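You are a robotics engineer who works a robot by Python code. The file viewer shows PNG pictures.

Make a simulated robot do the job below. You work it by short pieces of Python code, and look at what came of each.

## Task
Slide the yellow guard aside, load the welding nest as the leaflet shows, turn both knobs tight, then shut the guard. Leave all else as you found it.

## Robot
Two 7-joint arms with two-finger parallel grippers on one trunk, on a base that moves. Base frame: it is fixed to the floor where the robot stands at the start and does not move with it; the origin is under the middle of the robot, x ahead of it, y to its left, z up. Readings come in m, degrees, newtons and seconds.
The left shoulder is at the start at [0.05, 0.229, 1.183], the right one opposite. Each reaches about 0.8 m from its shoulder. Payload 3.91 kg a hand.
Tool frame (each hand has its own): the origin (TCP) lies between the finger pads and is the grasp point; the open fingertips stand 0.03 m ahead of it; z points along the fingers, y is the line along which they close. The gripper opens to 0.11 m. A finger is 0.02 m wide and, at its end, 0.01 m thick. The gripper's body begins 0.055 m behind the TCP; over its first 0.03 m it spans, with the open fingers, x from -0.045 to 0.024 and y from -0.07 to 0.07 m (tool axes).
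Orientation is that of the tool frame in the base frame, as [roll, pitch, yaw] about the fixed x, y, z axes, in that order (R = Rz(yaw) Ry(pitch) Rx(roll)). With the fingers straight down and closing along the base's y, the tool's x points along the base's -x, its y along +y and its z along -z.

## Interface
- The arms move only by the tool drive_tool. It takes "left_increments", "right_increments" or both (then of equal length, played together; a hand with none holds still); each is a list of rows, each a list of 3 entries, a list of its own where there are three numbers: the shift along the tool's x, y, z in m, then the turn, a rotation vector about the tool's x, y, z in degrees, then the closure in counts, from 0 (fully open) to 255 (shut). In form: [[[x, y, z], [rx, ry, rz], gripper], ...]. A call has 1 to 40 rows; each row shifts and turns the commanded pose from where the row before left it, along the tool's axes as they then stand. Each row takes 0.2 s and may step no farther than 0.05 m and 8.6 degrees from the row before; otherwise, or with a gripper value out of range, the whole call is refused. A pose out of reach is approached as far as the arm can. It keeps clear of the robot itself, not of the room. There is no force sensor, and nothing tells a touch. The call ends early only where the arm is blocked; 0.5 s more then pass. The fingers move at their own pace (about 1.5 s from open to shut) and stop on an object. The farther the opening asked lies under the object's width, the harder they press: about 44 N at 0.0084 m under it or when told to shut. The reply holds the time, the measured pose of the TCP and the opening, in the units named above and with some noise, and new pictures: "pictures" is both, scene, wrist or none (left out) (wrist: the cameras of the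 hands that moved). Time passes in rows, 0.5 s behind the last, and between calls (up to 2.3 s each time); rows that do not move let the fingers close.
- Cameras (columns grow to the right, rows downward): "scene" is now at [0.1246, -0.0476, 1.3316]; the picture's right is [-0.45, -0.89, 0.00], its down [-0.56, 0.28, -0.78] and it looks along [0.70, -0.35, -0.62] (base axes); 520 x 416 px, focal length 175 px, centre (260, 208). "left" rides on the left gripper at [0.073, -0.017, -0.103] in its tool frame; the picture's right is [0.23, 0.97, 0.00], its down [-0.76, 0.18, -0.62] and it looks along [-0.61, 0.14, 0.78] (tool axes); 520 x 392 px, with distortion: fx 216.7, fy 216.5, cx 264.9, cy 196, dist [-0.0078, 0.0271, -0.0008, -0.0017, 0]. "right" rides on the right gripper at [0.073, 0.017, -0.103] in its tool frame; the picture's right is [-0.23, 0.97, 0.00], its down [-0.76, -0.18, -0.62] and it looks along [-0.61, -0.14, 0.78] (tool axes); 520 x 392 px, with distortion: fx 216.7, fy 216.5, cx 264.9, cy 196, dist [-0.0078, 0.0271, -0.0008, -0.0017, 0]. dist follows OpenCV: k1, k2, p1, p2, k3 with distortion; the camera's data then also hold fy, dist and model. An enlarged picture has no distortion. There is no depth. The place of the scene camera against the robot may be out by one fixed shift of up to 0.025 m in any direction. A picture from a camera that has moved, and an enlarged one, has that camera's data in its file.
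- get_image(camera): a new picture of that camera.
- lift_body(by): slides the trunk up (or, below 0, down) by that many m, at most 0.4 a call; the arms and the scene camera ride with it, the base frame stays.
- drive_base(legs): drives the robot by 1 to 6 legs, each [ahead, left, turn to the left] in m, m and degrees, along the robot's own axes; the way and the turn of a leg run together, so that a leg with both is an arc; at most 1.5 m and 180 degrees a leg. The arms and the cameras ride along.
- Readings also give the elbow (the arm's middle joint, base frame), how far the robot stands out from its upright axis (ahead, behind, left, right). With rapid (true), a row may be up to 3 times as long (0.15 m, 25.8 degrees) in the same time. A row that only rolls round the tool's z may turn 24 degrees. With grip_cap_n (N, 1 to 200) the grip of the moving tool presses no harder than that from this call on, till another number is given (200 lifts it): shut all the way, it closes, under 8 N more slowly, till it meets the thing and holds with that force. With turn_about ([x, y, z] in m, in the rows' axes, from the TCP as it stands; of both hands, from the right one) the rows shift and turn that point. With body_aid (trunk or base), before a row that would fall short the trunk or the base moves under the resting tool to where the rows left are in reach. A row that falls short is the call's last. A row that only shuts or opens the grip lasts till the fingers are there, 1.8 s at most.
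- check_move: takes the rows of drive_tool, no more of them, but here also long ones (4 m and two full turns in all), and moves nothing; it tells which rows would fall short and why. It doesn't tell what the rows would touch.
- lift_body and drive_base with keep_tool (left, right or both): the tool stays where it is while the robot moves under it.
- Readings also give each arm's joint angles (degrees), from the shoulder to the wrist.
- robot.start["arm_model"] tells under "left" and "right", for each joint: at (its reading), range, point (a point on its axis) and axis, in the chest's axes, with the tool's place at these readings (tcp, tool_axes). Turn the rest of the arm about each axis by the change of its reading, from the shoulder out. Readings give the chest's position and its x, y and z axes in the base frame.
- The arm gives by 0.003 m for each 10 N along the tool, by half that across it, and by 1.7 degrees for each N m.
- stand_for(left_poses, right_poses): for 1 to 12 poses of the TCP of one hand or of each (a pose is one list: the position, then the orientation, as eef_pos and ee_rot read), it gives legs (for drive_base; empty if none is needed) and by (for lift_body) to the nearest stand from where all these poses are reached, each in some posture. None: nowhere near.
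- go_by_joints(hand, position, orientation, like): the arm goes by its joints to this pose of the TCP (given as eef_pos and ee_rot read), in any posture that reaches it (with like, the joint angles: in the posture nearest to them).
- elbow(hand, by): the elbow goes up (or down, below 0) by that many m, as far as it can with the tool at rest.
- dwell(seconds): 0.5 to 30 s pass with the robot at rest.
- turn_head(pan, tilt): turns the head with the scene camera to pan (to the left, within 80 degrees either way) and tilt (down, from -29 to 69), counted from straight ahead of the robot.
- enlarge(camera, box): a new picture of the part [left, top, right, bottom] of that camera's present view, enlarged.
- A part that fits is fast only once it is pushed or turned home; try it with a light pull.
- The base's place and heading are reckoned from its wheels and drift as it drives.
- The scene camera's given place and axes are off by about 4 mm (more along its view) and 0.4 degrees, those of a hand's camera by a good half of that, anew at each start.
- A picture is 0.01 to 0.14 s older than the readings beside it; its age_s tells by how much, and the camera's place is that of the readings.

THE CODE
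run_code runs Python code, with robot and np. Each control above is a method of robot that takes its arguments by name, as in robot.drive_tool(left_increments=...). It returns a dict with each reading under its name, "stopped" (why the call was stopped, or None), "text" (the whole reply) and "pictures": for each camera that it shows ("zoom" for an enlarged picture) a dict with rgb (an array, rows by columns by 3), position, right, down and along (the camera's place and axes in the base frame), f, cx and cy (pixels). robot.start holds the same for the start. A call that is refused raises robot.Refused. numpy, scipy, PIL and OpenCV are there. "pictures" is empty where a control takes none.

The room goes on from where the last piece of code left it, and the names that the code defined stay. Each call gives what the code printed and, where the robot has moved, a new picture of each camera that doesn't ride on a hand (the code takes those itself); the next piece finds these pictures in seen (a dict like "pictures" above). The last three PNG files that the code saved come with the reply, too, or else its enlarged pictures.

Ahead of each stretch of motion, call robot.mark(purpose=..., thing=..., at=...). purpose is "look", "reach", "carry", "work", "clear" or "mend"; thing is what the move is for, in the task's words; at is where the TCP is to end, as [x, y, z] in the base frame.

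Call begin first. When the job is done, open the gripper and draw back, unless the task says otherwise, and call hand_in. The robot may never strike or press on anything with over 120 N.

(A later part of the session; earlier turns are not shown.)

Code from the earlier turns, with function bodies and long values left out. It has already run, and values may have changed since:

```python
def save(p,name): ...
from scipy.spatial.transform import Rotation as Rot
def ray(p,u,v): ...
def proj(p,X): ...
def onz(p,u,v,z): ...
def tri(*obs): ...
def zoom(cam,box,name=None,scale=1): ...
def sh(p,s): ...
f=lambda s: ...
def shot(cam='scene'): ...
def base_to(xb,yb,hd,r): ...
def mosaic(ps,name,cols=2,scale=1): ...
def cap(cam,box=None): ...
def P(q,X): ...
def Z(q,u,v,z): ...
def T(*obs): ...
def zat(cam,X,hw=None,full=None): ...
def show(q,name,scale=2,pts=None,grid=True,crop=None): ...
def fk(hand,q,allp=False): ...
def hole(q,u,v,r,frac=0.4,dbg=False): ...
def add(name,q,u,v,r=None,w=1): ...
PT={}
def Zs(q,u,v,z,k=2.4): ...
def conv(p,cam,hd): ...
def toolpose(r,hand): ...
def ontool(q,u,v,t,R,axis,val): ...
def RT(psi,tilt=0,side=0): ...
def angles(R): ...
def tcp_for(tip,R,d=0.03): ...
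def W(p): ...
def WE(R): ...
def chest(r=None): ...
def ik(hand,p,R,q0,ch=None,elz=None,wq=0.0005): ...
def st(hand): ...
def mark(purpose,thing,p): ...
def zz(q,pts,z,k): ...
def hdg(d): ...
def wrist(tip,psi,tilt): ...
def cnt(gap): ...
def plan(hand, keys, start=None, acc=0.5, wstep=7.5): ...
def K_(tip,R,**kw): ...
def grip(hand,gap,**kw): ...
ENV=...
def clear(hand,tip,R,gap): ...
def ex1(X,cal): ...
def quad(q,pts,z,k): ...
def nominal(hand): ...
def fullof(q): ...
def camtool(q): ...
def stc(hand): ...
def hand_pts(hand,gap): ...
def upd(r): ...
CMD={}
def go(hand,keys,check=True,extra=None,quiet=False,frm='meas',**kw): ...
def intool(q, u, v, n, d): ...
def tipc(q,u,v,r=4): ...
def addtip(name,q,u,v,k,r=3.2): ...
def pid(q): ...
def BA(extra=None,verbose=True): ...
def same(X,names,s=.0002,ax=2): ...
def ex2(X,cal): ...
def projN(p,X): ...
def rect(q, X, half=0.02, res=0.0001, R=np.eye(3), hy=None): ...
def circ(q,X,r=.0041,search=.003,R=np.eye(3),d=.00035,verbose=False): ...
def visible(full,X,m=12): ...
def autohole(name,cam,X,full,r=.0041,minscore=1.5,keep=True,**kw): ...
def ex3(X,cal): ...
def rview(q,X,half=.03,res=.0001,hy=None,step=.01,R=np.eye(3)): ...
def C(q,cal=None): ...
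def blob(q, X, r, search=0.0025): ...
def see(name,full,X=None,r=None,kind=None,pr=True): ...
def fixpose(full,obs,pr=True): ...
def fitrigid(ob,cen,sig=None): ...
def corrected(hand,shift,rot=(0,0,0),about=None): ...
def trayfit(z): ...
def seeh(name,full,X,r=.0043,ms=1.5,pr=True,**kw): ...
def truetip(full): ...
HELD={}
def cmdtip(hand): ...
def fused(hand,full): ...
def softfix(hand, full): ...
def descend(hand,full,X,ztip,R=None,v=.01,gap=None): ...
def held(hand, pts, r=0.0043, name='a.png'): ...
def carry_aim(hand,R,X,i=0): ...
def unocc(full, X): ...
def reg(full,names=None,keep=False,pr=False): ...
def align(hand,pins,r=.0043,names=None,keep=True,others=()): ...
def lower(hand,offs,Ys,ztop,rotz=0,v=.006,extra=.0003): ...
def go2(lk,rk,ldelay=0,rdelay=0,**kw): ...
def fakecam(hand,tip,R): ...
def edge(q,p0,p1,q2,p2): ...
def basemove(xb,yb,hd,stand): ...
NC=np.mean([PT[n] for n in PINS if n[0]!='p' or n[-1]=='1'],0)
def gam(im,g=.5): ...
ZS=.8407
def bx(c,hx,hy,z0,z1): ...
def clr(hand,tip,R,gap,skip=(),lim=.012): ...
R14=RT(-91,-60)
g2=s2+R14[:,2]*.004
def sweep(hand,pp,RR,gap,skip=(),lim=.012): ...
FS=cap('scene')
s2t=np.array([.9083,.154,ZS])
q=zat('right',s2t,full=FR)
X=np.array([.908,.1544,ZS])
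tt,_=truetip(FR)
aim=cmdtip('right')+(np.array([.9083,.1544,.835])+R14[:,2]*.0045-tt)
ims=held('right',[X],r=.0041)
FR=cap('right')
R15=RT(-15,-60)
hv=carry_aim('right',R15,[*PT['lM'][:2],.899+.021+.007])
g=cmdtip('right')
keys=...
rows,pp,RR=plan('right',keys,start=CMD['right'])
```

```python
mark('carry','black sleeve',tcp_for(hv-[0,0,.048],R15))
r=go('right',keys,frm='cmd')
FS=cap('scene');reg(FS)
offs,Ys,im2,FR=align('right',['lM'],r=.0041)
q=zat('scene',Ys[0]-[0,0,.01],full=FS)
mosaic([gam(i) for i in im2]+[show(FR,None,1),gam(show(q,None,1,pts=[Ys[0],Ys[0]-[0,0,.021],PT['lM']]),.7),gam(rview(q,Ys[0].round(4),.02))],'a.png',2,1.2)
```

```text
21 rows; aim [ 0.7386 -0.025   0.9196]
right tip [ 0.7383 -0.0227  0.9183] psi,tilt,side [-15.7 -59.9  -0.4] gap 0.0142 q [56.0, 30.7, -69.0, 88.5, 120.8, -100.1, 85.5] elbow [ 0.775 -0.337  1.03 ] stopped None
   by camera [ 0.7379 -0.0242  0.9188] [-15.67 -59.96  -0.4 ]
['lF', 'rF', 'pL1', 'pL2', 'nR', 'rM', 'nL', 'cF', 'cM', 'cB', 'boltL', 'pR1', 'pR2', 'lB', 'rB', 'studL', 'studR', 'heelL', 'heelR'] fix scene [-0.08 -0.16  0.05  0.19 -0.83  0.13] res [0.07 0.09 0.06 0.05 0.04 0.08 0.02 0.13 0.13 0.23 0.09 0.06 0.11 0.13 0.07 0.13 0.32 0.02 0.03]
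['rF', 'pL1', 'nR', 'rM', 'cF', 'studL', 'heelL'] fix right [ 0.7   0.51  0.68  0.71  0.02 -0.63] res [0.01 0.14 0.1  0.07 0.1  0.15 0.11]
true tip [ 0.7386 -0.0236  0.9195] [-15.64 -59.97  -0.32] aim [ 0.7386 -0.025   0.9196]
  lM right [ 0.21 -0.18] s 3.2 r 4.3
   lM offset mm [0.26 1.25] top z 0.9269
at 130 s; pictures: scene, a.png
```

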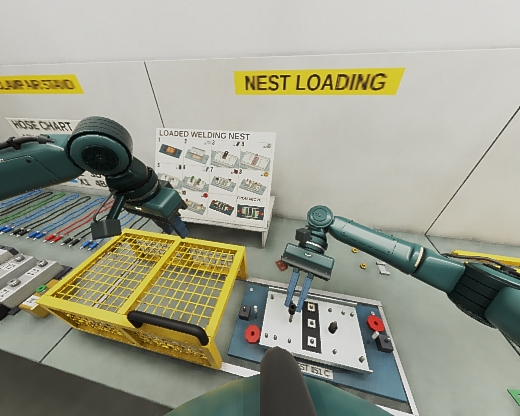

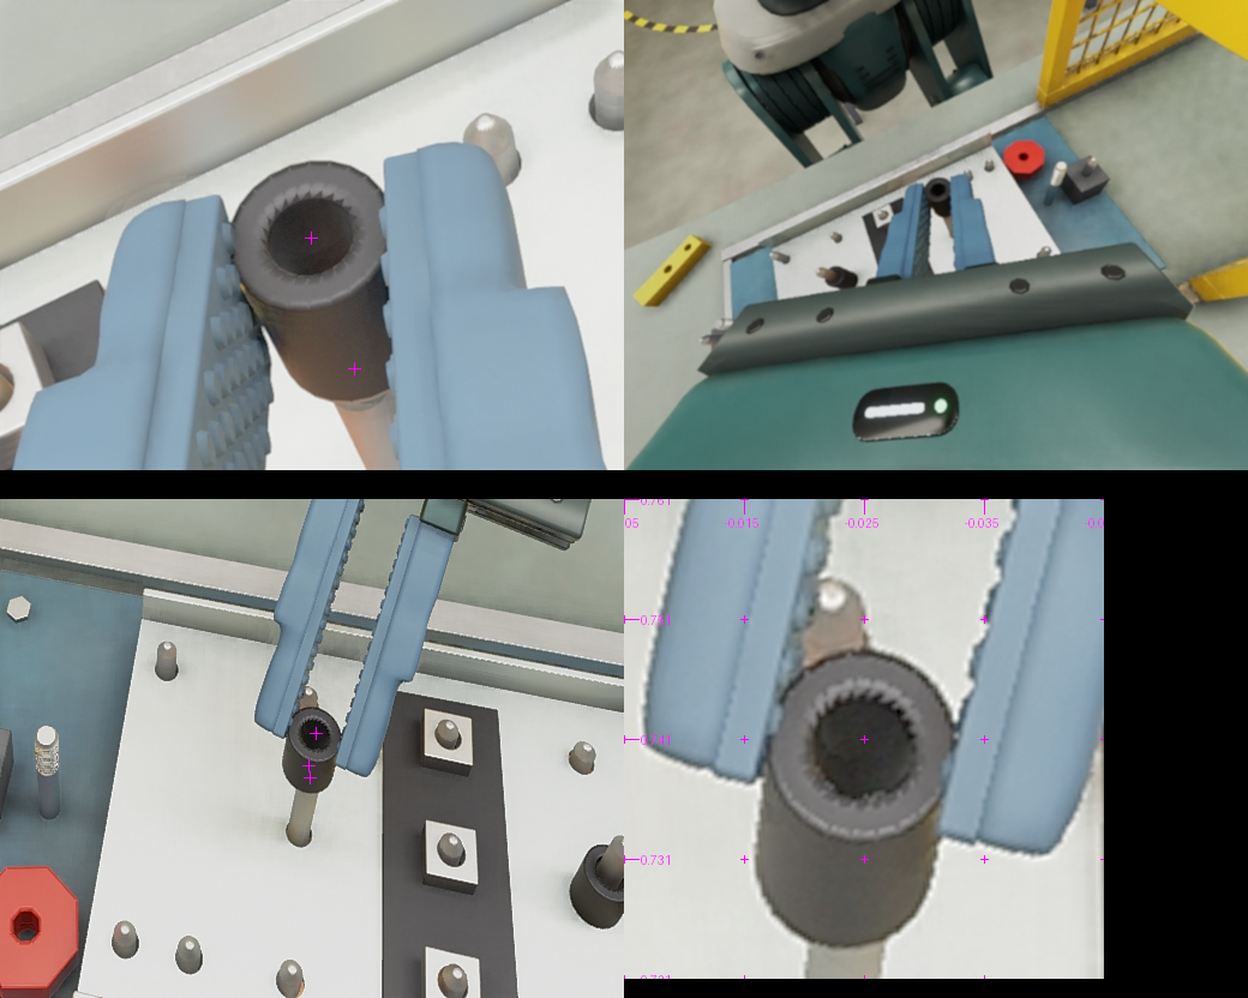

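```python
print(clr('right',cmdtip('right')-[0,0,.048],R15,.022,['lM']))
im=lower('right',offs-[.0002,0],Ys,.8792,v=.009);mosaic([gam(im,.7)],'a.png',1,1.6)
```

```text
{'tray': 0.004, 'cB': 0.01, 'lB': 0.011, 'nutcM': 0.011, 'nutcB': 0.011}
6 rows; aim [ 0.7385 -0.0262  0.8716]
right tip [ 0.7385 -0.025   0.8721] psi,tilt,side [-15.5 -60.   -0.5] gap 0.0142 q [52.5, 29.1, -70.9, 83.3, 116.8, -99.2, 79.4] elbow [ 0.765 -0.328  1.019] stopped None
   by camera [ 0.7383 -0.0246  0.8728] [-15.56 -60.19  -0.34]
['lF', 'rF', 'pL1', 'pL2', 'nR', 'lM', 'rM', 'nL', 'cF', 'cM', 'boltL', 'studL', 'heelL'] fix right [ 0.05 -0.49 -0.28 -0.23 -0.08 -0.67] res [0.09 0.09 0.05 0.07 0.11 0.21 0.03 0.04 0.06 0.14 0.08 0.19 0.09]
top now [[ 0.7401 -0.026   0.8799]] wanted 0.8792
at 132 s; pictures: scene, a.png
```

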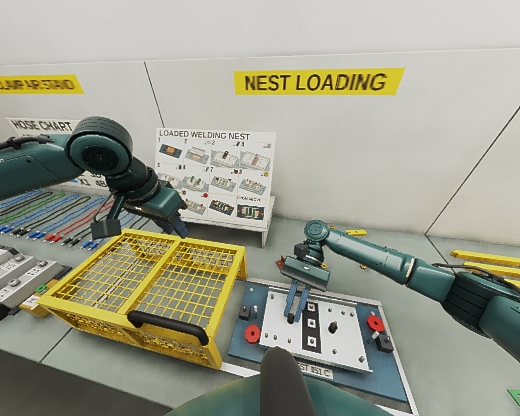

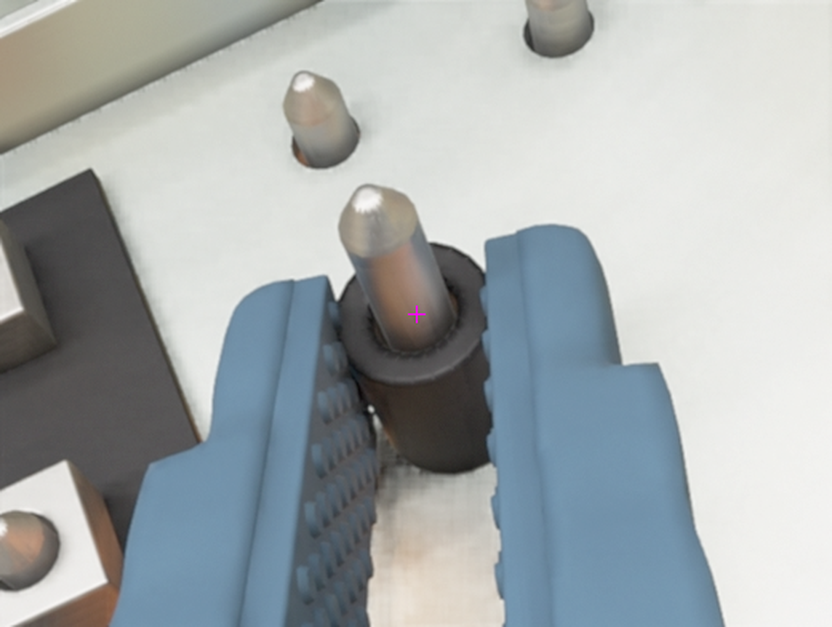

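```python
ENV['slvL']=bx(PT['lM'],.009,.009,.858,.88)
mark('clear','black sleeve',CMD['right'][0]+[.03,0,.04])
r=grip('right',.022)
R16=RT(-26,5);hb=np.array([1.0465,-.1123,.8435]);hv=hb+[-.002,.001,.028];g=cmdtip('right')
mark('reach','green hat',tcp_for(hv,R16))
keys=[K_(g-R15[:,2]*.04+[0,0,.025],R15,v=.02,blend=.02,gap=.022),K_([.95,-.085,.945],RT(-24,-12),blend=.05,gap=.04),K_(hv+[0,0,.04],R16,blend=.02),K_(hv,R16,v=.02)]
rows,pp,RR=plan('right',keys,start=CMD['right']);sweep('right',pp[1:],RR[1:],.022,lim=.008)
r=go('right',keys,frm='cmd')
FR=cap('right');softfix('right',FR)
ax=np.array([np.cos(np.radians(-26)),np.sin(np.radians(-26)),0])
o1=seeh('top',FR,hb);o2=seeh('foot',FR,hb-ax*.0423-[0,0,.021],search=.004)
X1=Z(o1[1],o1[2],o1[3],.8435);X2=Z(o2[1],o2[2],o2[3],.8227);print(X1,X2,hdg(X1-X2),np.linalg.norm((X1-X2)[:2]))
q=zat('right',hb,90,FR);mosaic([rview(q,hb,.035,.00012,R=RT(-26)@np.diag([-1,1,-1])),show(FR,None,1.3)],'a.png')
```

```text
right tip [ 0.739  -0.0251  0.8705] psi,tilt,side [-15.6 -60.1  -0.6] gap 0.0222 q [52.4, 29.1, -70.9, 83.2, 116.7, -99.1, 79.2] elbow [ 0.765 -0.329  1.016] stopped None
0 {'lM': 0.006, 'slvL': -0.0}
15 rows; aim [ 1.0445 -0.1113  0.8715]
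right tip [ 1.0441 -0.1102  0.8719] psi,tilt,side [-26.1   5.2  -0.1] gap 0.0402 q [74.4, 27.3, -79.3, 64.4, 71.1, -85.8, 74.2] elbow [ 0.812 -0.309  1.113] stopped None
   by camera [ 1.0449 -0.1087  0.872 ] [-26.16   5.07   0.13]
  top right [-0.87 -0.9 ] s 6.7 r 4.5
  foot right [-0.75 -0.91] s 7.5 r 4.5
[ 1.0456 -0.1132  0.8435] [ 1.0077 -0.0946  0.8227] -26.080853292153485 0.042238445503435494
at 136 s; pictures: scene, a.png
```

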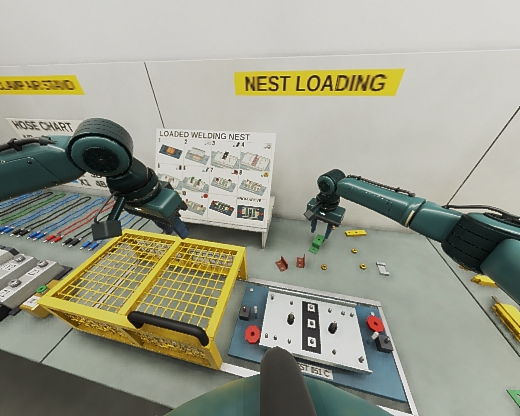

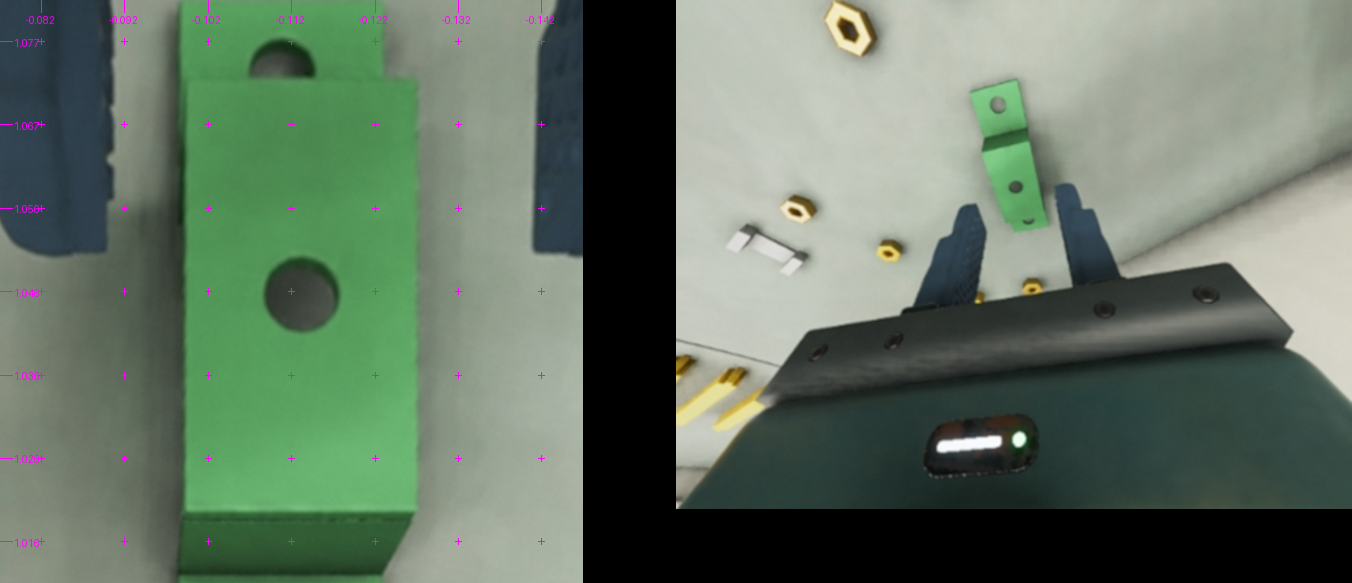

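```python
r=descend('right',FR,X1+R16[:,1]*.0007,.834)
r=grip('right',0,grip_cap_n=22)
ims=held('right',[X1,X2],r=.0044)
R17=RT(.2,5);hv=carry_aim('right',R17,[*PT['lM'][:2],.9095])
mark('carry','green hat',tcp_for(hv-[0,0,.0277],R17))
r=go('right',[K_(cmdtip('right')+[0,0,.07],R16,v=.025,blend=.03),K_([.92,-.08,.945],RT(-12,5),blend=.05),K_(hv+[0,0,.04],R17,blend=.02),K_(hv,R17,v=.015)],frm='cmd')
offs,Ys,im2,FR=align('right',['lM','lF'],r=.0044)
print('yaw',hdg(Ys[0]-Ys[1]),hdg(PT['lB']-PT['lF']))
mosaic(ims+im2,'a.png',2,1.1)
```

```text
4 rows; aim [ 1.0459 -0.1141  0.8336]
right tip [ 1.0469 -0.1126  0.8356] psi,tilt,side [-26.1   5.1  -0.1] gap 0.0402 q [72.5, 26.5, -82.1, 61.2, 71.3, -81.0, 73.0] elbow [ 0.809 -0.305  1.098] stopped None
   by camera [ 1.047  -0.1131  0.8349] [-26.1    5.07   0.  ]
right tip [ 1.0469 -0.1126  0.8355] psi,tilt,side [-26.1   5.3  -0.2] gap 0.0273 q [72.5, 26.5, -82.1, 61.2, 71.3, -80.9, 73.0] elbow [ 0.809 -0.305  1.098] stopped None
  held right [ 0.38 -0.26] s 3.1 r 4.5
  held right [ 0.12 -0.19] s 8.2 r 4.6
in tool (from tip) mm [[-0.2527 -0.7096 -8.6631]
 [43.9313 -0.778   8.2877]]
14 rows; aim [ 0.7408 -0.0253  0.9008]
right tip [ 0.7421 -0.0235  0.9001] psi,tilt,side [-0.1  4.9 -0.1] gap 0.0273 q [72.2, 27.5, -86.7, 127.3, 69.7, -97.2, 109.8] elbow [ 0.81  -0.31   1.094] stopped None
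   by camera [ 0.7422 -0.0239  0.8988] [-0.09  4.82  0.09]
['rF', 'pL1', 'pL2', 'nR', 'rM', 'nL', 'cF', 'cM', 'boltL', 'pR1', 'pR2', 'rB', 'studL', 'studR', 'heelL', 'heelR'] fix right [-1.04  0.21  1.05  0.72 -0.12 -0.02] res [0.09 0.03 0.01 0.1  0.07 0.08 0.09 0.19 0.07 0.02 0.07 0.05 0.03 0.05 0.03 0.09]
true tip [ 0.7411 -0.0236  0.8998] [-0.1   4.83  0.13] aim [ 0.7408 -0.0253  0.9008]
  lM right [-0.15 -0.03] s 7.3 r 4.5
   lM offset mm [0.22 1.69] top z 0.9085
  lF right [ 0.09 -0.01] s 7.1 r 4.4
   lF offset mm [-0.16  1.99] top z 0.8879
yaw -0.0911631991988828 0.22995505429131838
at 141 s; pictures: scene, a.png
```

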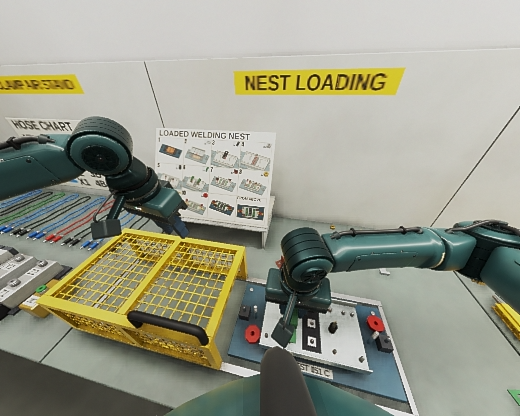

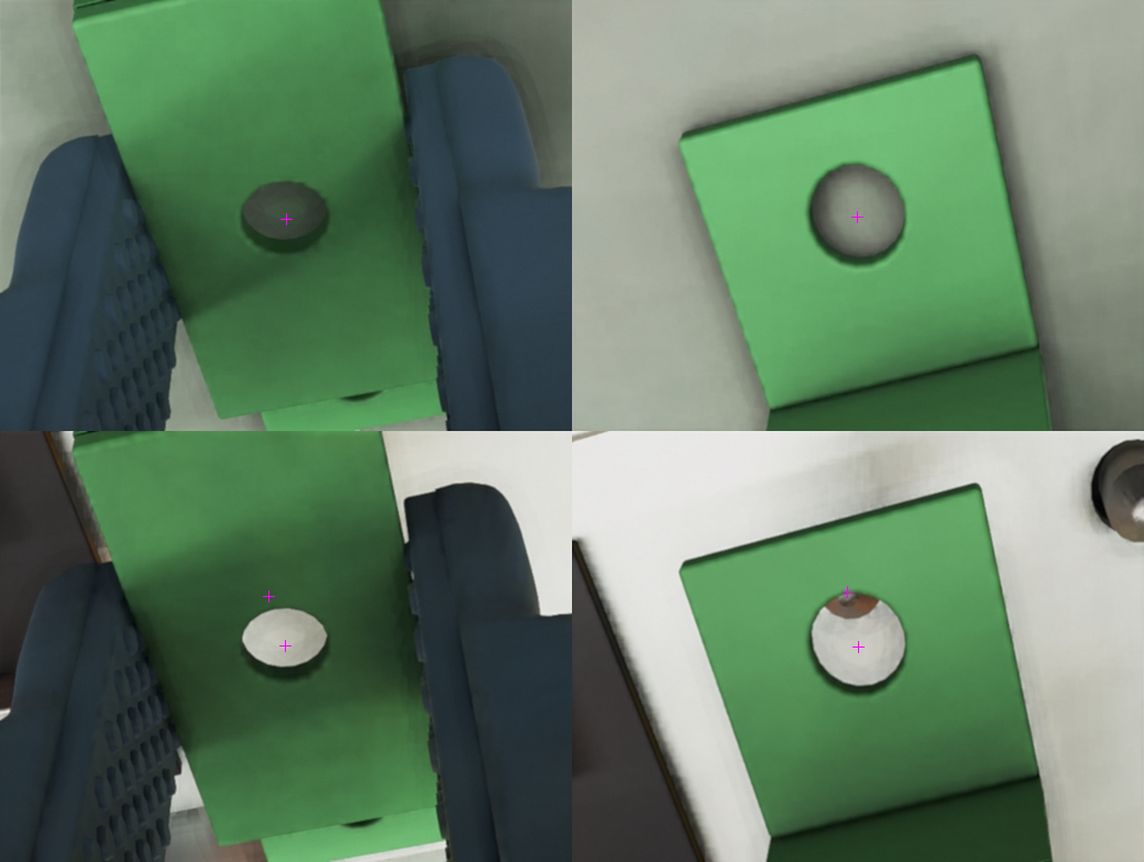

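```python
im=lower('right',offs[:1]-[.0001,0],Ys[:1],.8822,rotz=.32);mosaic([im],'a.png',1,1.8)
```

```text
5 rows; aim [ 0.7407 -0.027   0.8743]
right tip [ 0.7419 -0.0256  0.874 ] psi,tilt,side [0.4 4.9 0. ] gap 0.0273 q [69.5, 28.3, -89.4, 126.3, 65.3, -94.8, 108.3] elbow [ 0.801 -0.318  1.082] stopped None
   by camera [ 0.7416 -0.0249  0.8734] [0.27 4.84 0.17]
['lF', 'rF', 'pL1', 'pL2', 'nR', 'lM', 'rM', 'nL', 'cF', 'cM', 'boltL', 'pR1', 'pR2', 'lB', 'rB', 'studL', 'studR', 'heelL'] fix right [-0.39 -1.18  0.26 -0.57 -0.03  1.14] res [0.05 0.11 0.05 0.04 0.04 0.45 0.05 0.05 0.11 0.22 0.09 0.18 0.09 0.18 0.1  0.03 0.09 0.11]
top now [[ 0.7408 -0.0268  0.8823]
 [ 0.6982 -0.0271  0.8617]] wanted 0.8822
at 143 s; pictures: scene, a.png
```

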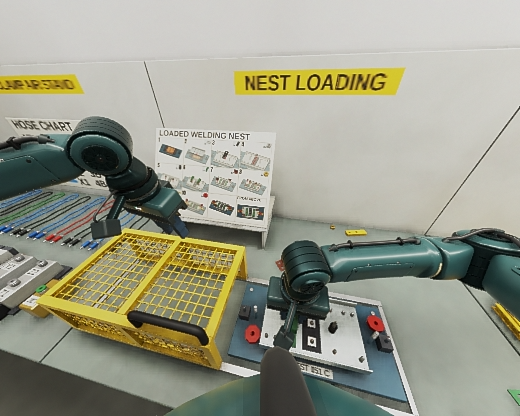

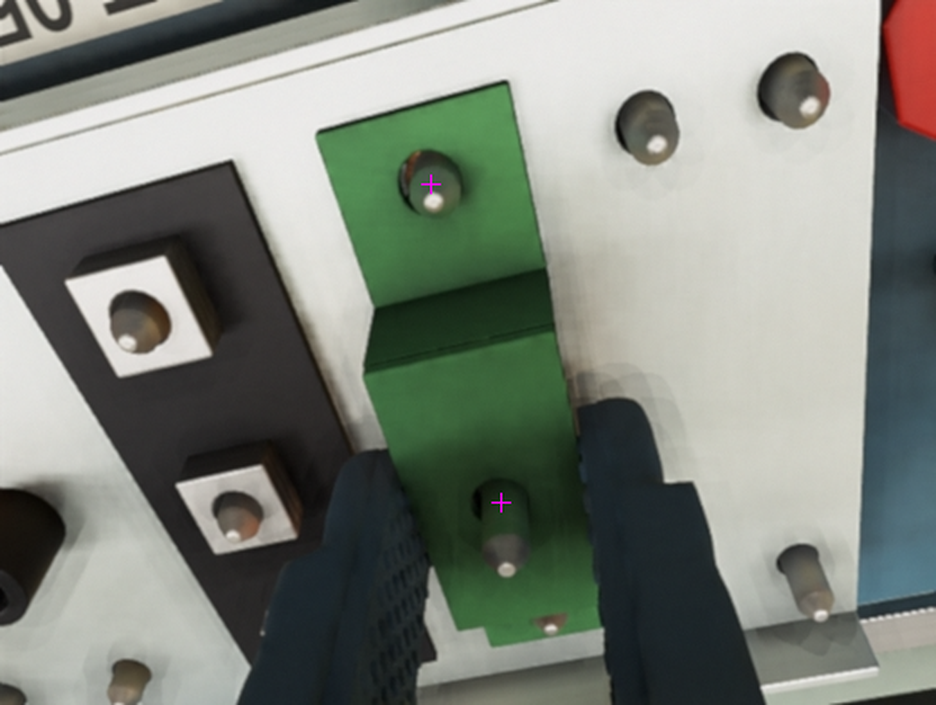

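```python
mark('clear','green hat',CMD['right'][0]+[0,0,.05])
r=grip('right',.034)
hf=PT['h2'].copy();hf[2]=.8435;psi=hdg(PT['h1']-PT['h3']);print(hf,psi)
R18=RT(psi,0);hv=hf+[-.002,0,.028];g=cmdtip('right')
mark('reach','green hat',tcp_for(hv,R18))
keys=[K_(g+[0,0,.055],R17,v=.025,blend=.025,gap=.034),K_([.80,-.24,.93],RT(3,0),blend=.09,gap=.04),K_([.74,-.43,.92],RT(7,0),blend=.06),K_(hv+[0,0,.03],R18,blend=.02),K_(hv,R18,v=.02)]
r=go('right',keys,frm='cmd')
if r:
    FR=cap('right');softfix('right',FR)
    ax=-R18[:,0]
    o1=seeh('top',FR,hf,search=.004);o2=seeh('foot',FR,hf-ax*.0423-[0,0,.021],search=.004)
    X1=Z(o1[1],o1[2],o1[3],.8435);X2=Z(o2[1],o2[2],o2[3],.8227);print(X1,X2,hdg(X1-X2),np.linalg.norm((X1-X2)[:2]))
    mosaic([show(FR,None,1.3,pts=[X1,X2]),show(zat('scene',[NC[0],NC[1],.88],80),None,1.3)],'a.png')
```

```text
right tip [ 0.7419 -0.0256  0.8739] psi,tilt,side [0.4 4.9 0. ] gap 0.0345 q [69.4, 28.3, -89.5, 126.3, 65.3, -94.8, 108.3] elbow [ 0.801 -0.318  1.082] stopped None
[ 0.6708 -0.4814  0.8435] 9.558402582318713
17 rows; aim [ 0.6688 -0.4814  0.8715]
right tip [ 0.6682 -0.4808  0.8723] psi,tilt,side [ 9.2  0.2 -0. ] gap 0.0403 q [67.0, 127.2, -99.7, 129.8, 82.3, -59.4, 5.8] elbow [ 0.414 -0.529  1.246] stopped None
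   by camera [ 0.6677 -0.4794  0.8707] [9.34 0.02 0.06]
  top right [0.33 0.55] s 5.0 r 4.5
  foot right [0.59 0.39] s 7.7 r 4.5
[ 0.6712 -0.4808  0.8435] [ 0.6297 -0.488   0.8227] 9.806332928159302 0.04210425332811678
at 147 s; pictures: scene, a.png
```

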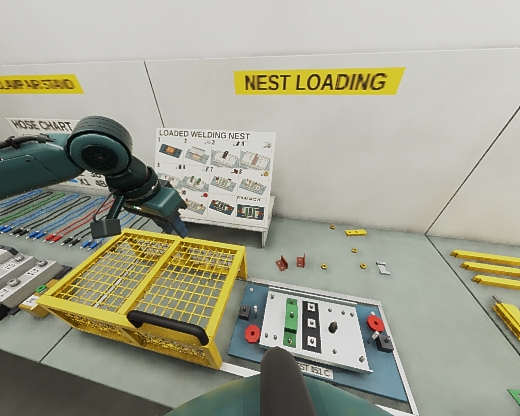

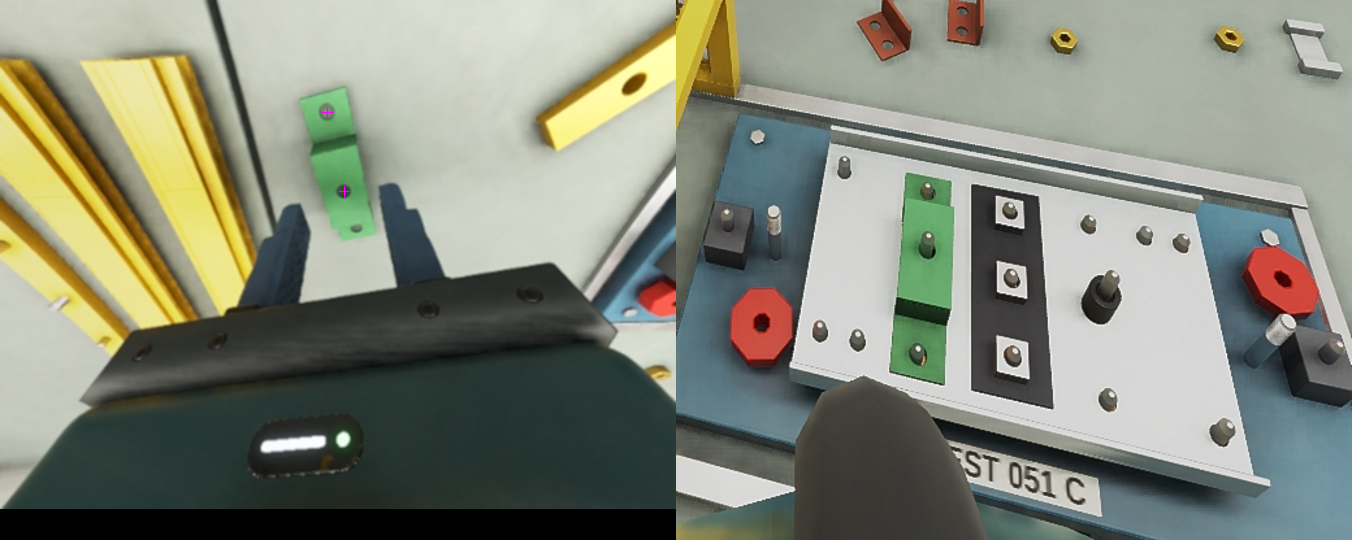

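```python
p,R18=corrected('right',[0,0,0],[0,0,np.radians(.4)])
r=descend('right',FR,X1+R18[:,1]*.0007,.834,R=R18)
r=grip('right',0,grip_cap_n=22)
ims=held('right',[X1,X2],r=.0044)
R19=RT(.4,0);hv=carry_aim('right',R19,[*PT['rM'][:2],.9095])
mark('carry','green hat',tcp_for(hv-[0,0,.0277],R19))
r=go('right',[K_(cmdtip('right')+[0.01,0,.085],R18,v=.025,blend=.04),K_([.76,-.40,.935],RT(6,0),blend=.05),K_([.795,-.24,.945],RT(3,0),blend=.07),K_(hv+[0,0,.04],R19,blend=.02),K_(hv,R19,v=.015)],frm='cmd')
if r:
    offs,Ys,im2,FR=align('right',['rM','rF'],r=.0044)
    print('yaw',hdg(Ys[0]-Ys[1]),hdg(PT['rB']-PT['rF']))
    mosaic(ims+im2,'a.png',2,1.1)
```

```text
4 rows; aim [ 0.6717 -0.4812  0.834 ]
right tip [ 0.6709 -0.4792  0.8343] psi,tilt,side [9.8 0.2 0.1] gap 0.0403 q [67.7, 122.1, -107.0, 126.6, 76.9, -54.0, 8.7] elbow [ 0.437 -0.535  1.235] stopped None
   by camera [ 0.6701 -0.4787  0.8345] [9.8  0.07 0.15]
right tip [ 0.671  -0.4792  0.8345] psi,tilt,side [9.9 0.2 0.1] gap 0.0273 q [67.6, 122.1, -107.0, 126.7, 76.9, -54.0, 8.7] elbow [ 0.437 -0.535  1.235] stopped None
  held right [-0.22  0.79] s 3.3 r 4.5
  held right [-0.16  0.81] s 7.6 r 4.5
in tool (from tip) mm [[ 0.0056 -0.7163 -9.0756]
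 [42.0829 -0.7541 11.6622]]
16 rows; aim [ 0.7408 -0.1195  0.9004]
right tip [ 0.7412 -0.1193  0.9003] psi,tilt,side [0.4 0.1 0. ] gap 0.0273 q [68.5, 49.3, -82.1, 136.8, 74.0, -94.1, 97.3] elbow [ 0.762 -0.419  1.107] stopped None
   by camera [ 0.7407 -0.1189  0.9001] [0.36 0.1  0.13]
['lF', 'pL1', 'pL2', 'nR', 'lM', 'nL', 'cF', 'cM', 'cB', 'boltL', 'lB', 'studR', 'heelR'] fix right [ 0.09 -0.8   0.16  2.19 -0.24 -0.14] res [0.09 0.1  0.14 0.09 0.13 0.06 0.08 0.23 0.31 0.05 0.14 0.14 0.21]
true tip [ 0.7409 -0.1194  0.9002] [0.35 0.11 0.26] aim [ 0.7408 -0.1195  0.9004]
  rM right [ 0.18 -0.01] s 7.7 r 4.5
   rM offset mm [0.26 0.04] top z 0.9093
  rF right [ 0.07 -0.02] s 7.5 r 4.5
   rF offset mm [ 0.12 -0.03] top z 0.8885
yaw 0.2864853948714408 0.2432748908445154
at 153 s; pictures: scene, a.png
```

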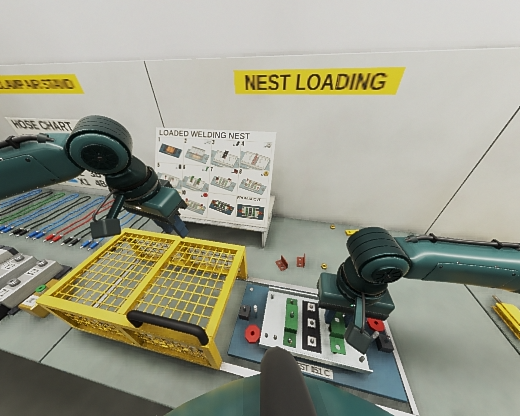

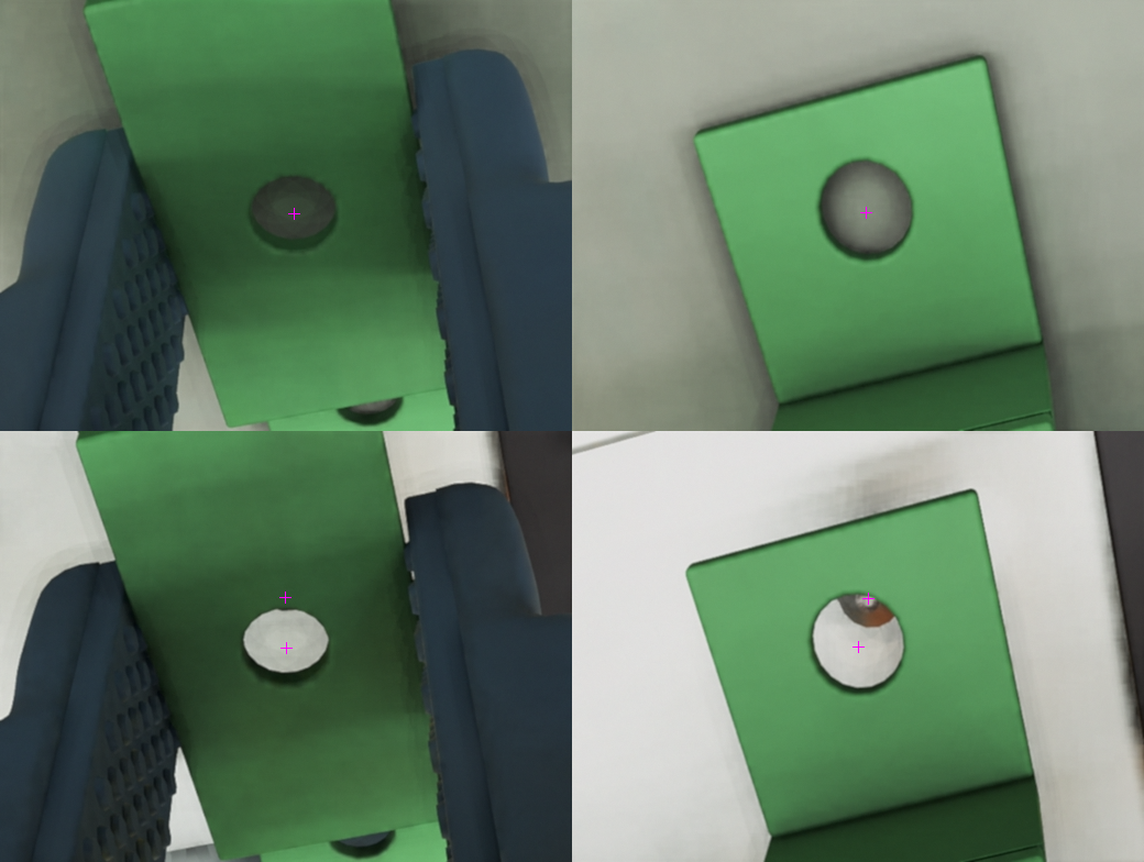

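```python
im=lower('right',offs[:1],Ys[:1],.8822);mosaic([im],'a.png',1,1.8)
```

```text
5 rows; aim [ 0.7405 -0.1196  0.873 ]
right tip [ 0.7421 -0.1189  0.8735] psi,tilt,side [0.4 0.1 0. ] gap 0.0273 q [65.2, 49.1, -84.7, 135.2, 68.8, -91.7, 96.3] elbow [ 0.759 -0.42   1.088] stopped None
   by camera [ 0.7405 -0.1175  0.8741] [0.39 0.13 0.24]
['lF', 'rF', 'pL2', 'nR', 'lM', 'rM', 'nL', 'cF', 'cM', 'cB', 'lB', 'rB', 'studR', 'heelR'] fix right [ 0.2  -1.42 -0.65  0.96 -0.04 -0.89] res [0.05 0.05 0.12 0.11 0.13 0.42 0.03 0.03 0.26 0.31 0.11 0.15 0.18 0.34]
top now [[ 0.7407 -0.1196  0.8825]
 [ 0.6987 -0.1198  0.8617]] wanted 0.8822
at 154 s; pictures: scene, a.png
```

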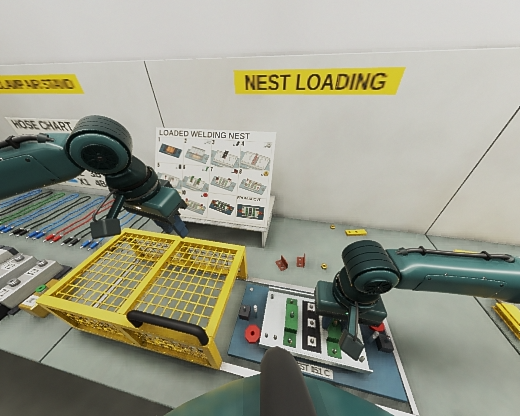

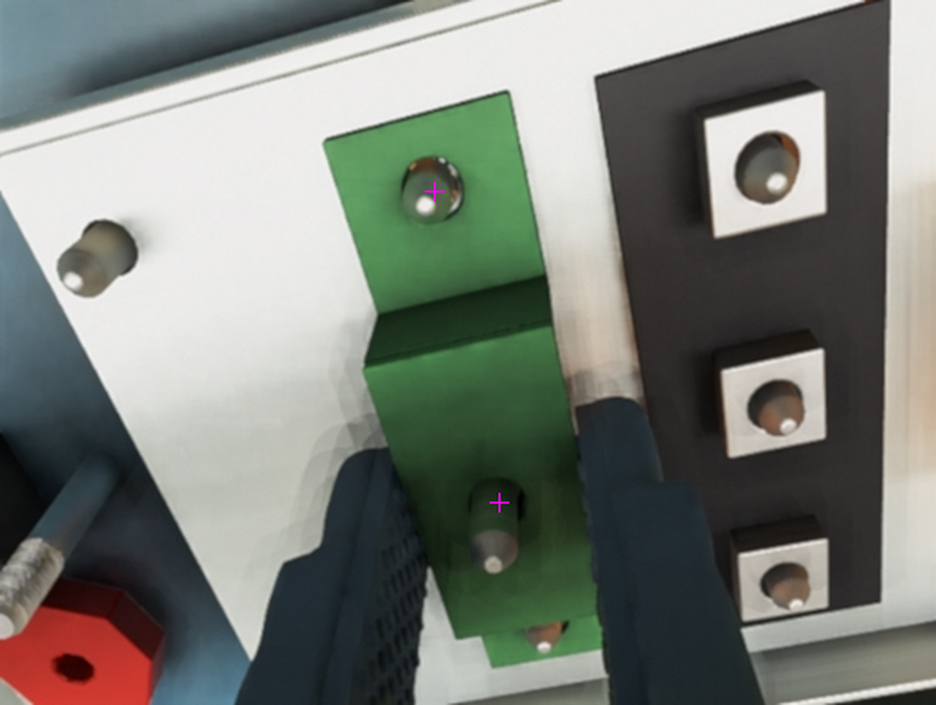

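```python
for n,p_ in(('hatL','lM'),('hatR','rM')):
    ENV[n]=bx(PT[p_],.026,.0145,.858,.8825);ENV[n+'f']=bx(PT[p_],.054,.0145,.858,.8615)
mark('clear','green hat',CMD['right'][0]+[0,0,.05])
r=grip('right',.034)
hA=np.array([[.9268,.0205,.8227],[.9112,.0085,.8227]]);psi=37.6;R20=RT(psi,0);up=hA.mean(0)-R20[:,1]*.0128
hv=np.array([up[0],up[1],.868]);g=cmdtip('right');print(clr('right',[up[0],up[1],.834],R20,.016,['angB1','angB2'],.02))
mark('reach','red angle',tcp_for(hv,R20))
keys=[K_(g+[0,0,.05],R19,v=.025,blend=.025,gap=.034),K_(hv+[-.02,-.01,.05],R20,gap=.016,blend=.03),K_(hv,R20,v=.02)]
r=go('right',keys,frm='cmd')
def angle_meas(hA,psi):
    global FR
    FR=cap('right');softfix('right',FR);Xs=[]
    for h in hA:
        o=seeh('hole',FR,h,r=.0044,ms=0,search=.0035);Xs.append(Z(o[1],o[2],o[3],.8227))
    Xs=np.array(Xs);print(Xs,hdg(Xs[0]-Xs[1]),np.linalg.norm(Xs[0]-Xs[1]))
    q=zat('right',Xs.mean(0),60,FR);Rz=Rot.from_euler('z',psi,degrees=True).as_matrix()
    mosaic([show(q,None,1.3,pts=Xs),rview(q,[*Xs.mean(0)[:2],.8445],.03,R=Rz)],'a.png');return Xs
Xs=angle_meas(hA,psi)
```

```text
right tip [ 0.742  -0.1188  0.8735] psi,tilt,side [0.4 0.1 0. ] gap 0.0344 q [65.2, 49.1, -84.7, 135.2, 68.8, -91.8, 96.3] elbow [ 0.758 -0.419  1.09 ] stopped None
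{'angBf': 0.011}
11 rows; aim [0.9268 0.0044 0.868 ]
right tip [0.9296 0.0062 0.8679] psi,tilt,side [37.5 -0.1 -0.1] gap 0.0164 q [74.6, 20.5, -84.5, 81.1, 75.6, -87.9, 34.3] elbow [ 0.816 -0.273  1.105] stopped None
   by camera [0.9282 0.0047 0.8667] [37.51 -0.21 -0.09]
  hole right [-0.05  0.5 ] s 4.3 r 4.6
  hole right [-0.5   0.55] s 5.8 r 4.5
[[0.9267 0.021  0.8227]
 [0.9107 0.0091 0.8227]] 36.670187567894274 0.0200075406774067
at 158 s; pictures: scene, a.png
```

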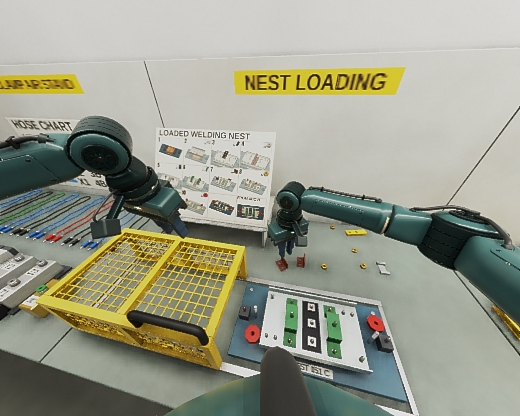

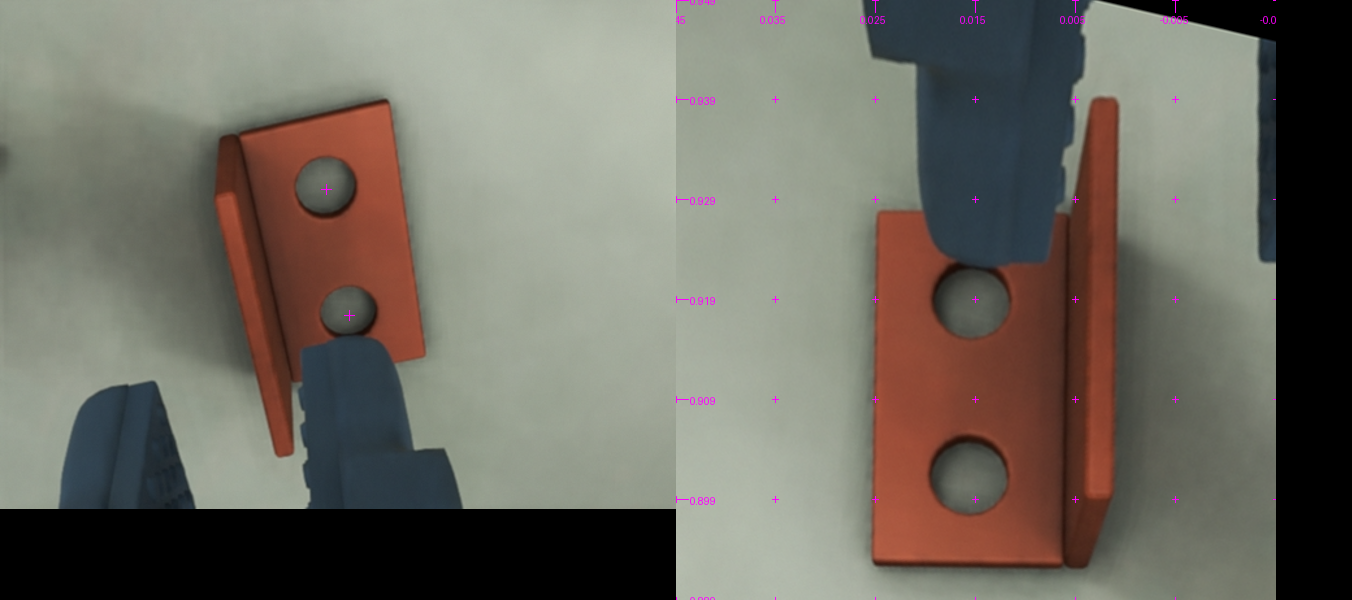

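```python
def angle_pick(Xs,dpsi):
    p,R=corrected('right',[0,0,0],[0,0,np.radians(dpsi)])
    ax=(Xs[0]-Xs[1]);ax/=np.linalg.norm(ax);side=np.cross([0,0,1],ax)
    up=Xs.mean(0)-side*.0127
    descend('right',FR,up+R[:,1]*.0007,.8342,R=R);grip('right',0,grip_cap_n=25);return R
R20=angle_pick(Xs,-.8)
ims=held('right',[Xs[1]],r=.0044);h0=HELD['right'][0]
HELD['right']=np.array([h0,h0+[-.02,0,0]])
R21=RT(90.2,0);hv=carry_aim('right',R21,[*PT['pL2'][:2],.8795])
print(clr('right',hv-[0,0,.0185],R21,.012))
mark('carry','red angle',tcp_for(hv-[0,0,.0185],R21))
r=go('right',[K_(cmdtip('right')+[0,0,.085],R20,v=.025,blend=.035),K_(hv+[0,0,.04],R21,blend=.02),K_(hv,R21,v=.015)],frm='cmd')
FS=cap('scene');reg(FS)
offs,Ys,im2,FR=align('right',['pL2','pL1'],r=.0044,others=[FS])
mosaic(ims+im2,'a.png',3,.9)
```

```text
4 rows; aim [0.9242 0.0045 0.8348]
right tip [0.9273 0.0049 0.8343] psi,tilt,side [36.6 -0.  -0.2] gap 0.0164 q [71.4, 19.8, -85.7, 79.4, 73.1, -84.9, 34.7] elbow [ 0.812 -0.272  1.089] stopped None
   by camera [0.9259 0.0057 0.8342] [36.6  -0.21  0.07]
right tip [0.9274 0.0049 0.8345] psi,tilt,side [36.7 -0.  -0.2] gap 0.0021 q [71.4, 19.8, -85.7, 79.4, 73.1, -84.9, 34.7] elbow [ 0.812 -0.272  1.089] stopped None
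  held right [ 0.68 -0.18] s 4.9 r 4.5
in tool (from tip) mm [[ 9.6716 11.7785 11.8392]]
{'pL1': 0.004, 'pL2': 0.004}
15 rows; aim [0.7099 0.0145 0.8913]
right tip [0.7117 0.016  0.8921] psi,tilt,side [89.9 -0.   0.2] gap 0.0021 q [75.0, 19.2, -90.6, 122.0, 75.1, -92.7, 24.3] elbow [ 0.818 -0.265  1.102] stopped None
   by camera [0.7116 0.0159 0.8909] [89.87 -0.08  0.24]
['lF', 'rF', 'nR', 'lM', 'rM', 'cF', 'cM', 'pR1', 'pR2', 'lB', 'studR', 'heelL', 'heelR'] fix scene [-0.06  0.07 -0.13 -0.21 -0.67  0.12] res [0.04 0.08 0.09 0.21 0.11 0.1  0.16 0.09 0.17 0.05 0.17 0.08 0.04]
['lF', 'lM', 'nL', 'cB', 'boltL', 'lB'] fix right [-0.83 -1.08  1.   -1.24  0.2  -0.6 ] res [0.15 0.21 0.02 0.31 0.05 0.16]
true tip [0.7108 0.0147 0.8918] [89.84 -0.15  0.25] aim [0.7099 0.0145 0.8913]
  pL2 right [ 0.06 -0.14] s 4.9 r 4.4
   pL2 offset mm [0.83 0.1 ] top z 0.8801
  pL1 right [-0.17  0.07] s 3.7 r 4.4
   pL1 offset mm [0.74 0.3 ] top z 0.88
  pL2 scene [ 0.2  -1.56] s 0.3 r 4.4
  pL1 scene [ 0.09 -0.38] s 0.3 r 4.2
at 164 s; pictures: scene, a.png
```

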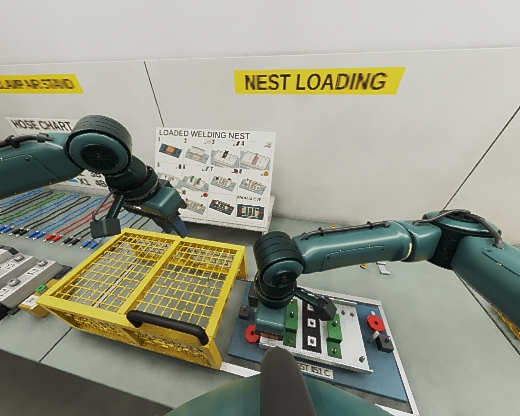

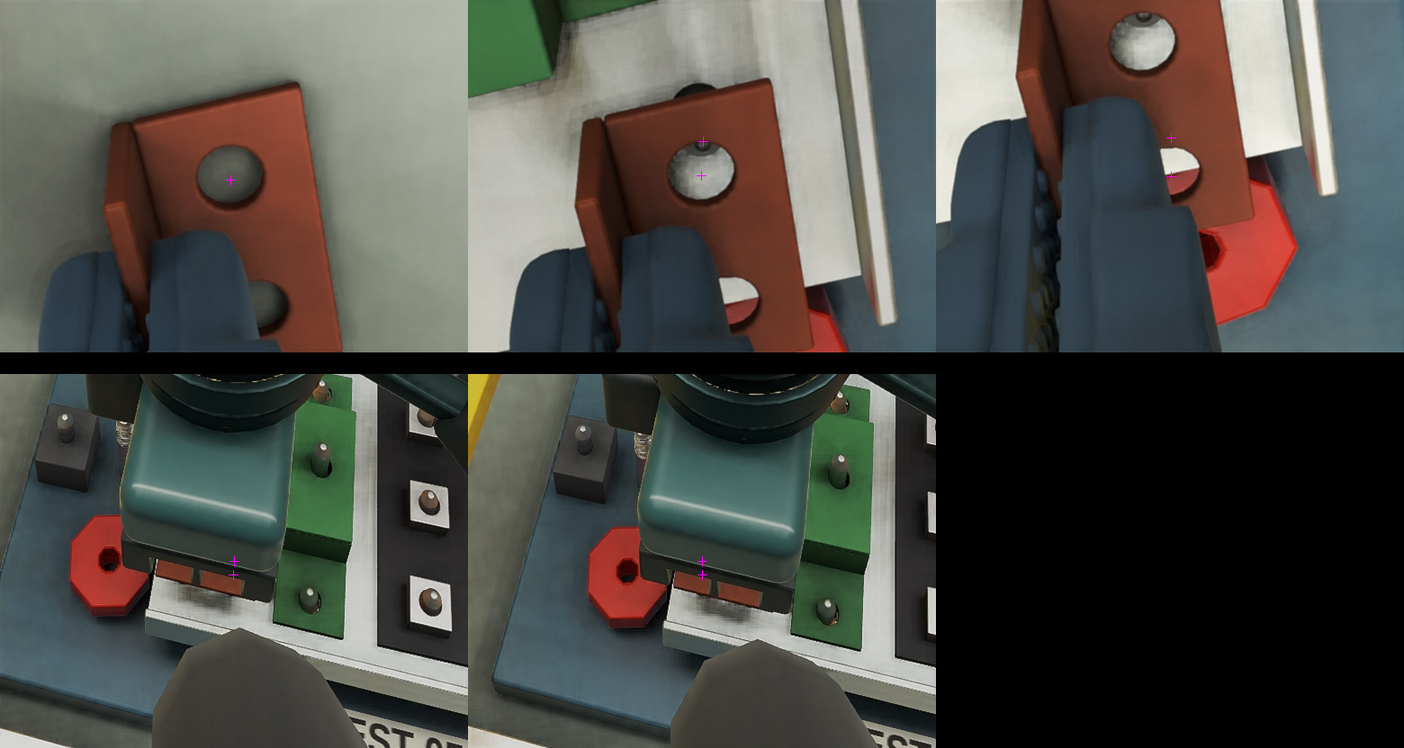

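```python
im=lower('right',offs,Ys,.861,rotz=.2);mosaic([im],'a.png',1,1.8)
```

```text
4 rows; aim [0.7091 0.0143 0.872 ]
right tip [0.7114 0.0148 0.8735] psi,tilt,side [90.3 -0.1  0.1] gap 0.0021 q [73.2, 19.3, -92.7, 121.1, 72.3, -91.2, 23.3] elbow [ 0.815 -0.265  1.091] stopped None
   by camera [0.7106 0.0162 0.8722] [90.32 -0.25  0.29]
['lF', 'pL2', 'lM', 'nL', 'cB', 'boltL', 'lB'] fix right [-0.6  -1.68  1.05 -0.6  -0.11 -0.54] res [0.08 0.06 0.23 0.08 0.3  0.06 0.18]
top now [[0.6983 0.0046 0.8615]
 [0.6982 0.0246 0.8614]] wanted 0.861
at 165 s; pictures: scene, a.png
```

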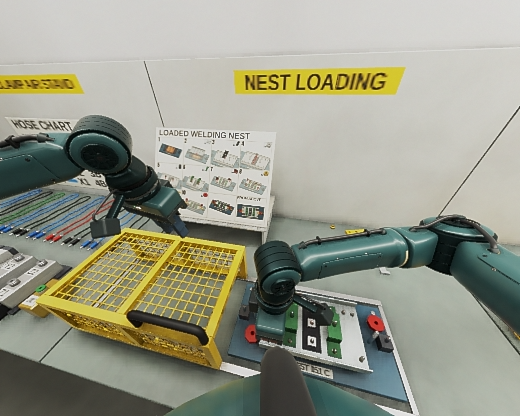

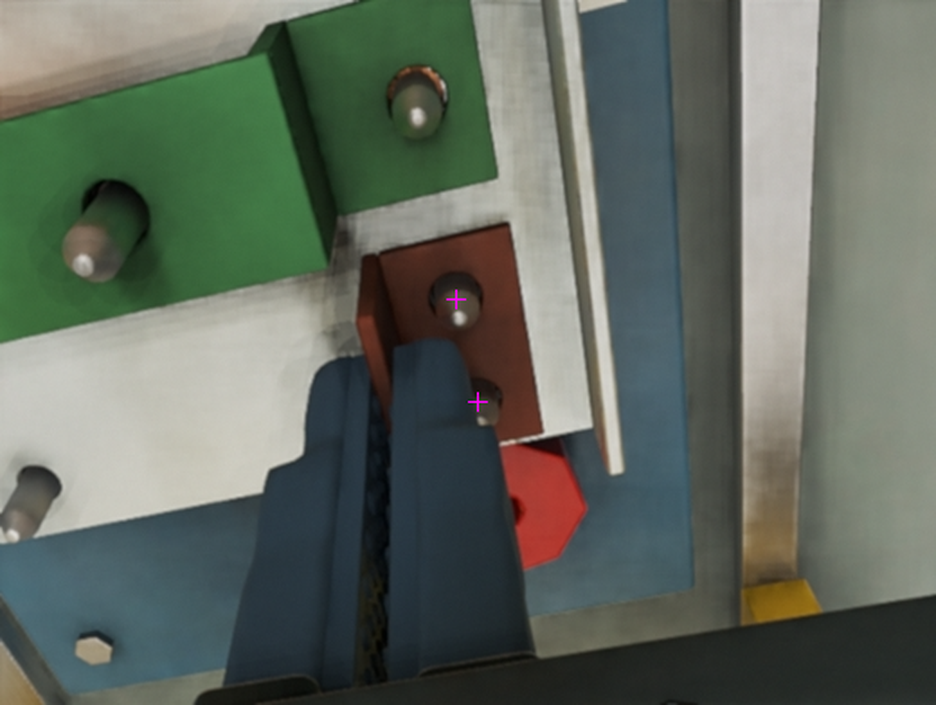

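```python
ENV['angFL']=[(.688,.7125),(-.005,.035),(.858,.862)];ENV['angFLu']=[(.709,.7125),(-.005,.035),(.858,.883)]
for n in('angB1','angB2','angBf'): ENV.pop(n)
mark('clear','red angle',CMD['right'][0]+[0,0,.05])
r=grip('right',.011)
hA=np.array([[.9557,-.048,.8227],[.9356,-.0483,.8227]]);R22=RT(180.8,0);up=hA.mean(0)-[0,.0127,0]
hv=np.array([up[0],up[1],.868]);g=cmdtip('right')
mark('reach','red angle',tcp_for(hv,R22))
keys=[K_(g+[0,0,.05],R21,v=.025,blend=.025,gap=.011),K_(hv+[-.02,.005,.05],R22,gap=.016,blend=.03),K_(hv,R22,v=.02)]
r=go('right',keys,frm='cmd')
Xs=angle_meas(hA,0.8)
```

```text
right tip [0.711  0.0164 0.8725] psi,tilt,side [90.3 -0.1  0.1] gap 0.0108 q [73.1, 19.3, -92.8, 121.0, 72.2, -91.2, 23.3] elbow [ 0.814 -0.265  1.091] stopped None
18 rows; aim [ 0.9456 -0.0609  0.868 ]
right tip [ 0.9454 -0.0591  0.8687] psi,tilt,side [-179.2    0.1    0.5] gap 0.016 q [78.8, 30.5, -90.7, 85.4, 80.8, -83.2, -113.7] elbow [ 0.812 -0.327  1.129] stopped None
   by camera [ 0.9459 -0.0609  0.8678] [-179.22    0.03    0.5 ]
  hole right [-1.36  1.25] s 5.3 r 4.5
  hole right [-1.26  1.38] s 6.0 r 4.5
[[ 0.9543 -0.0468  0.8227]
 [ 0.9343 -0.0469  0.8227]] 0.4721272737553628 0.019999550307044076
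at 169 s; pictures: scene, a.png
```

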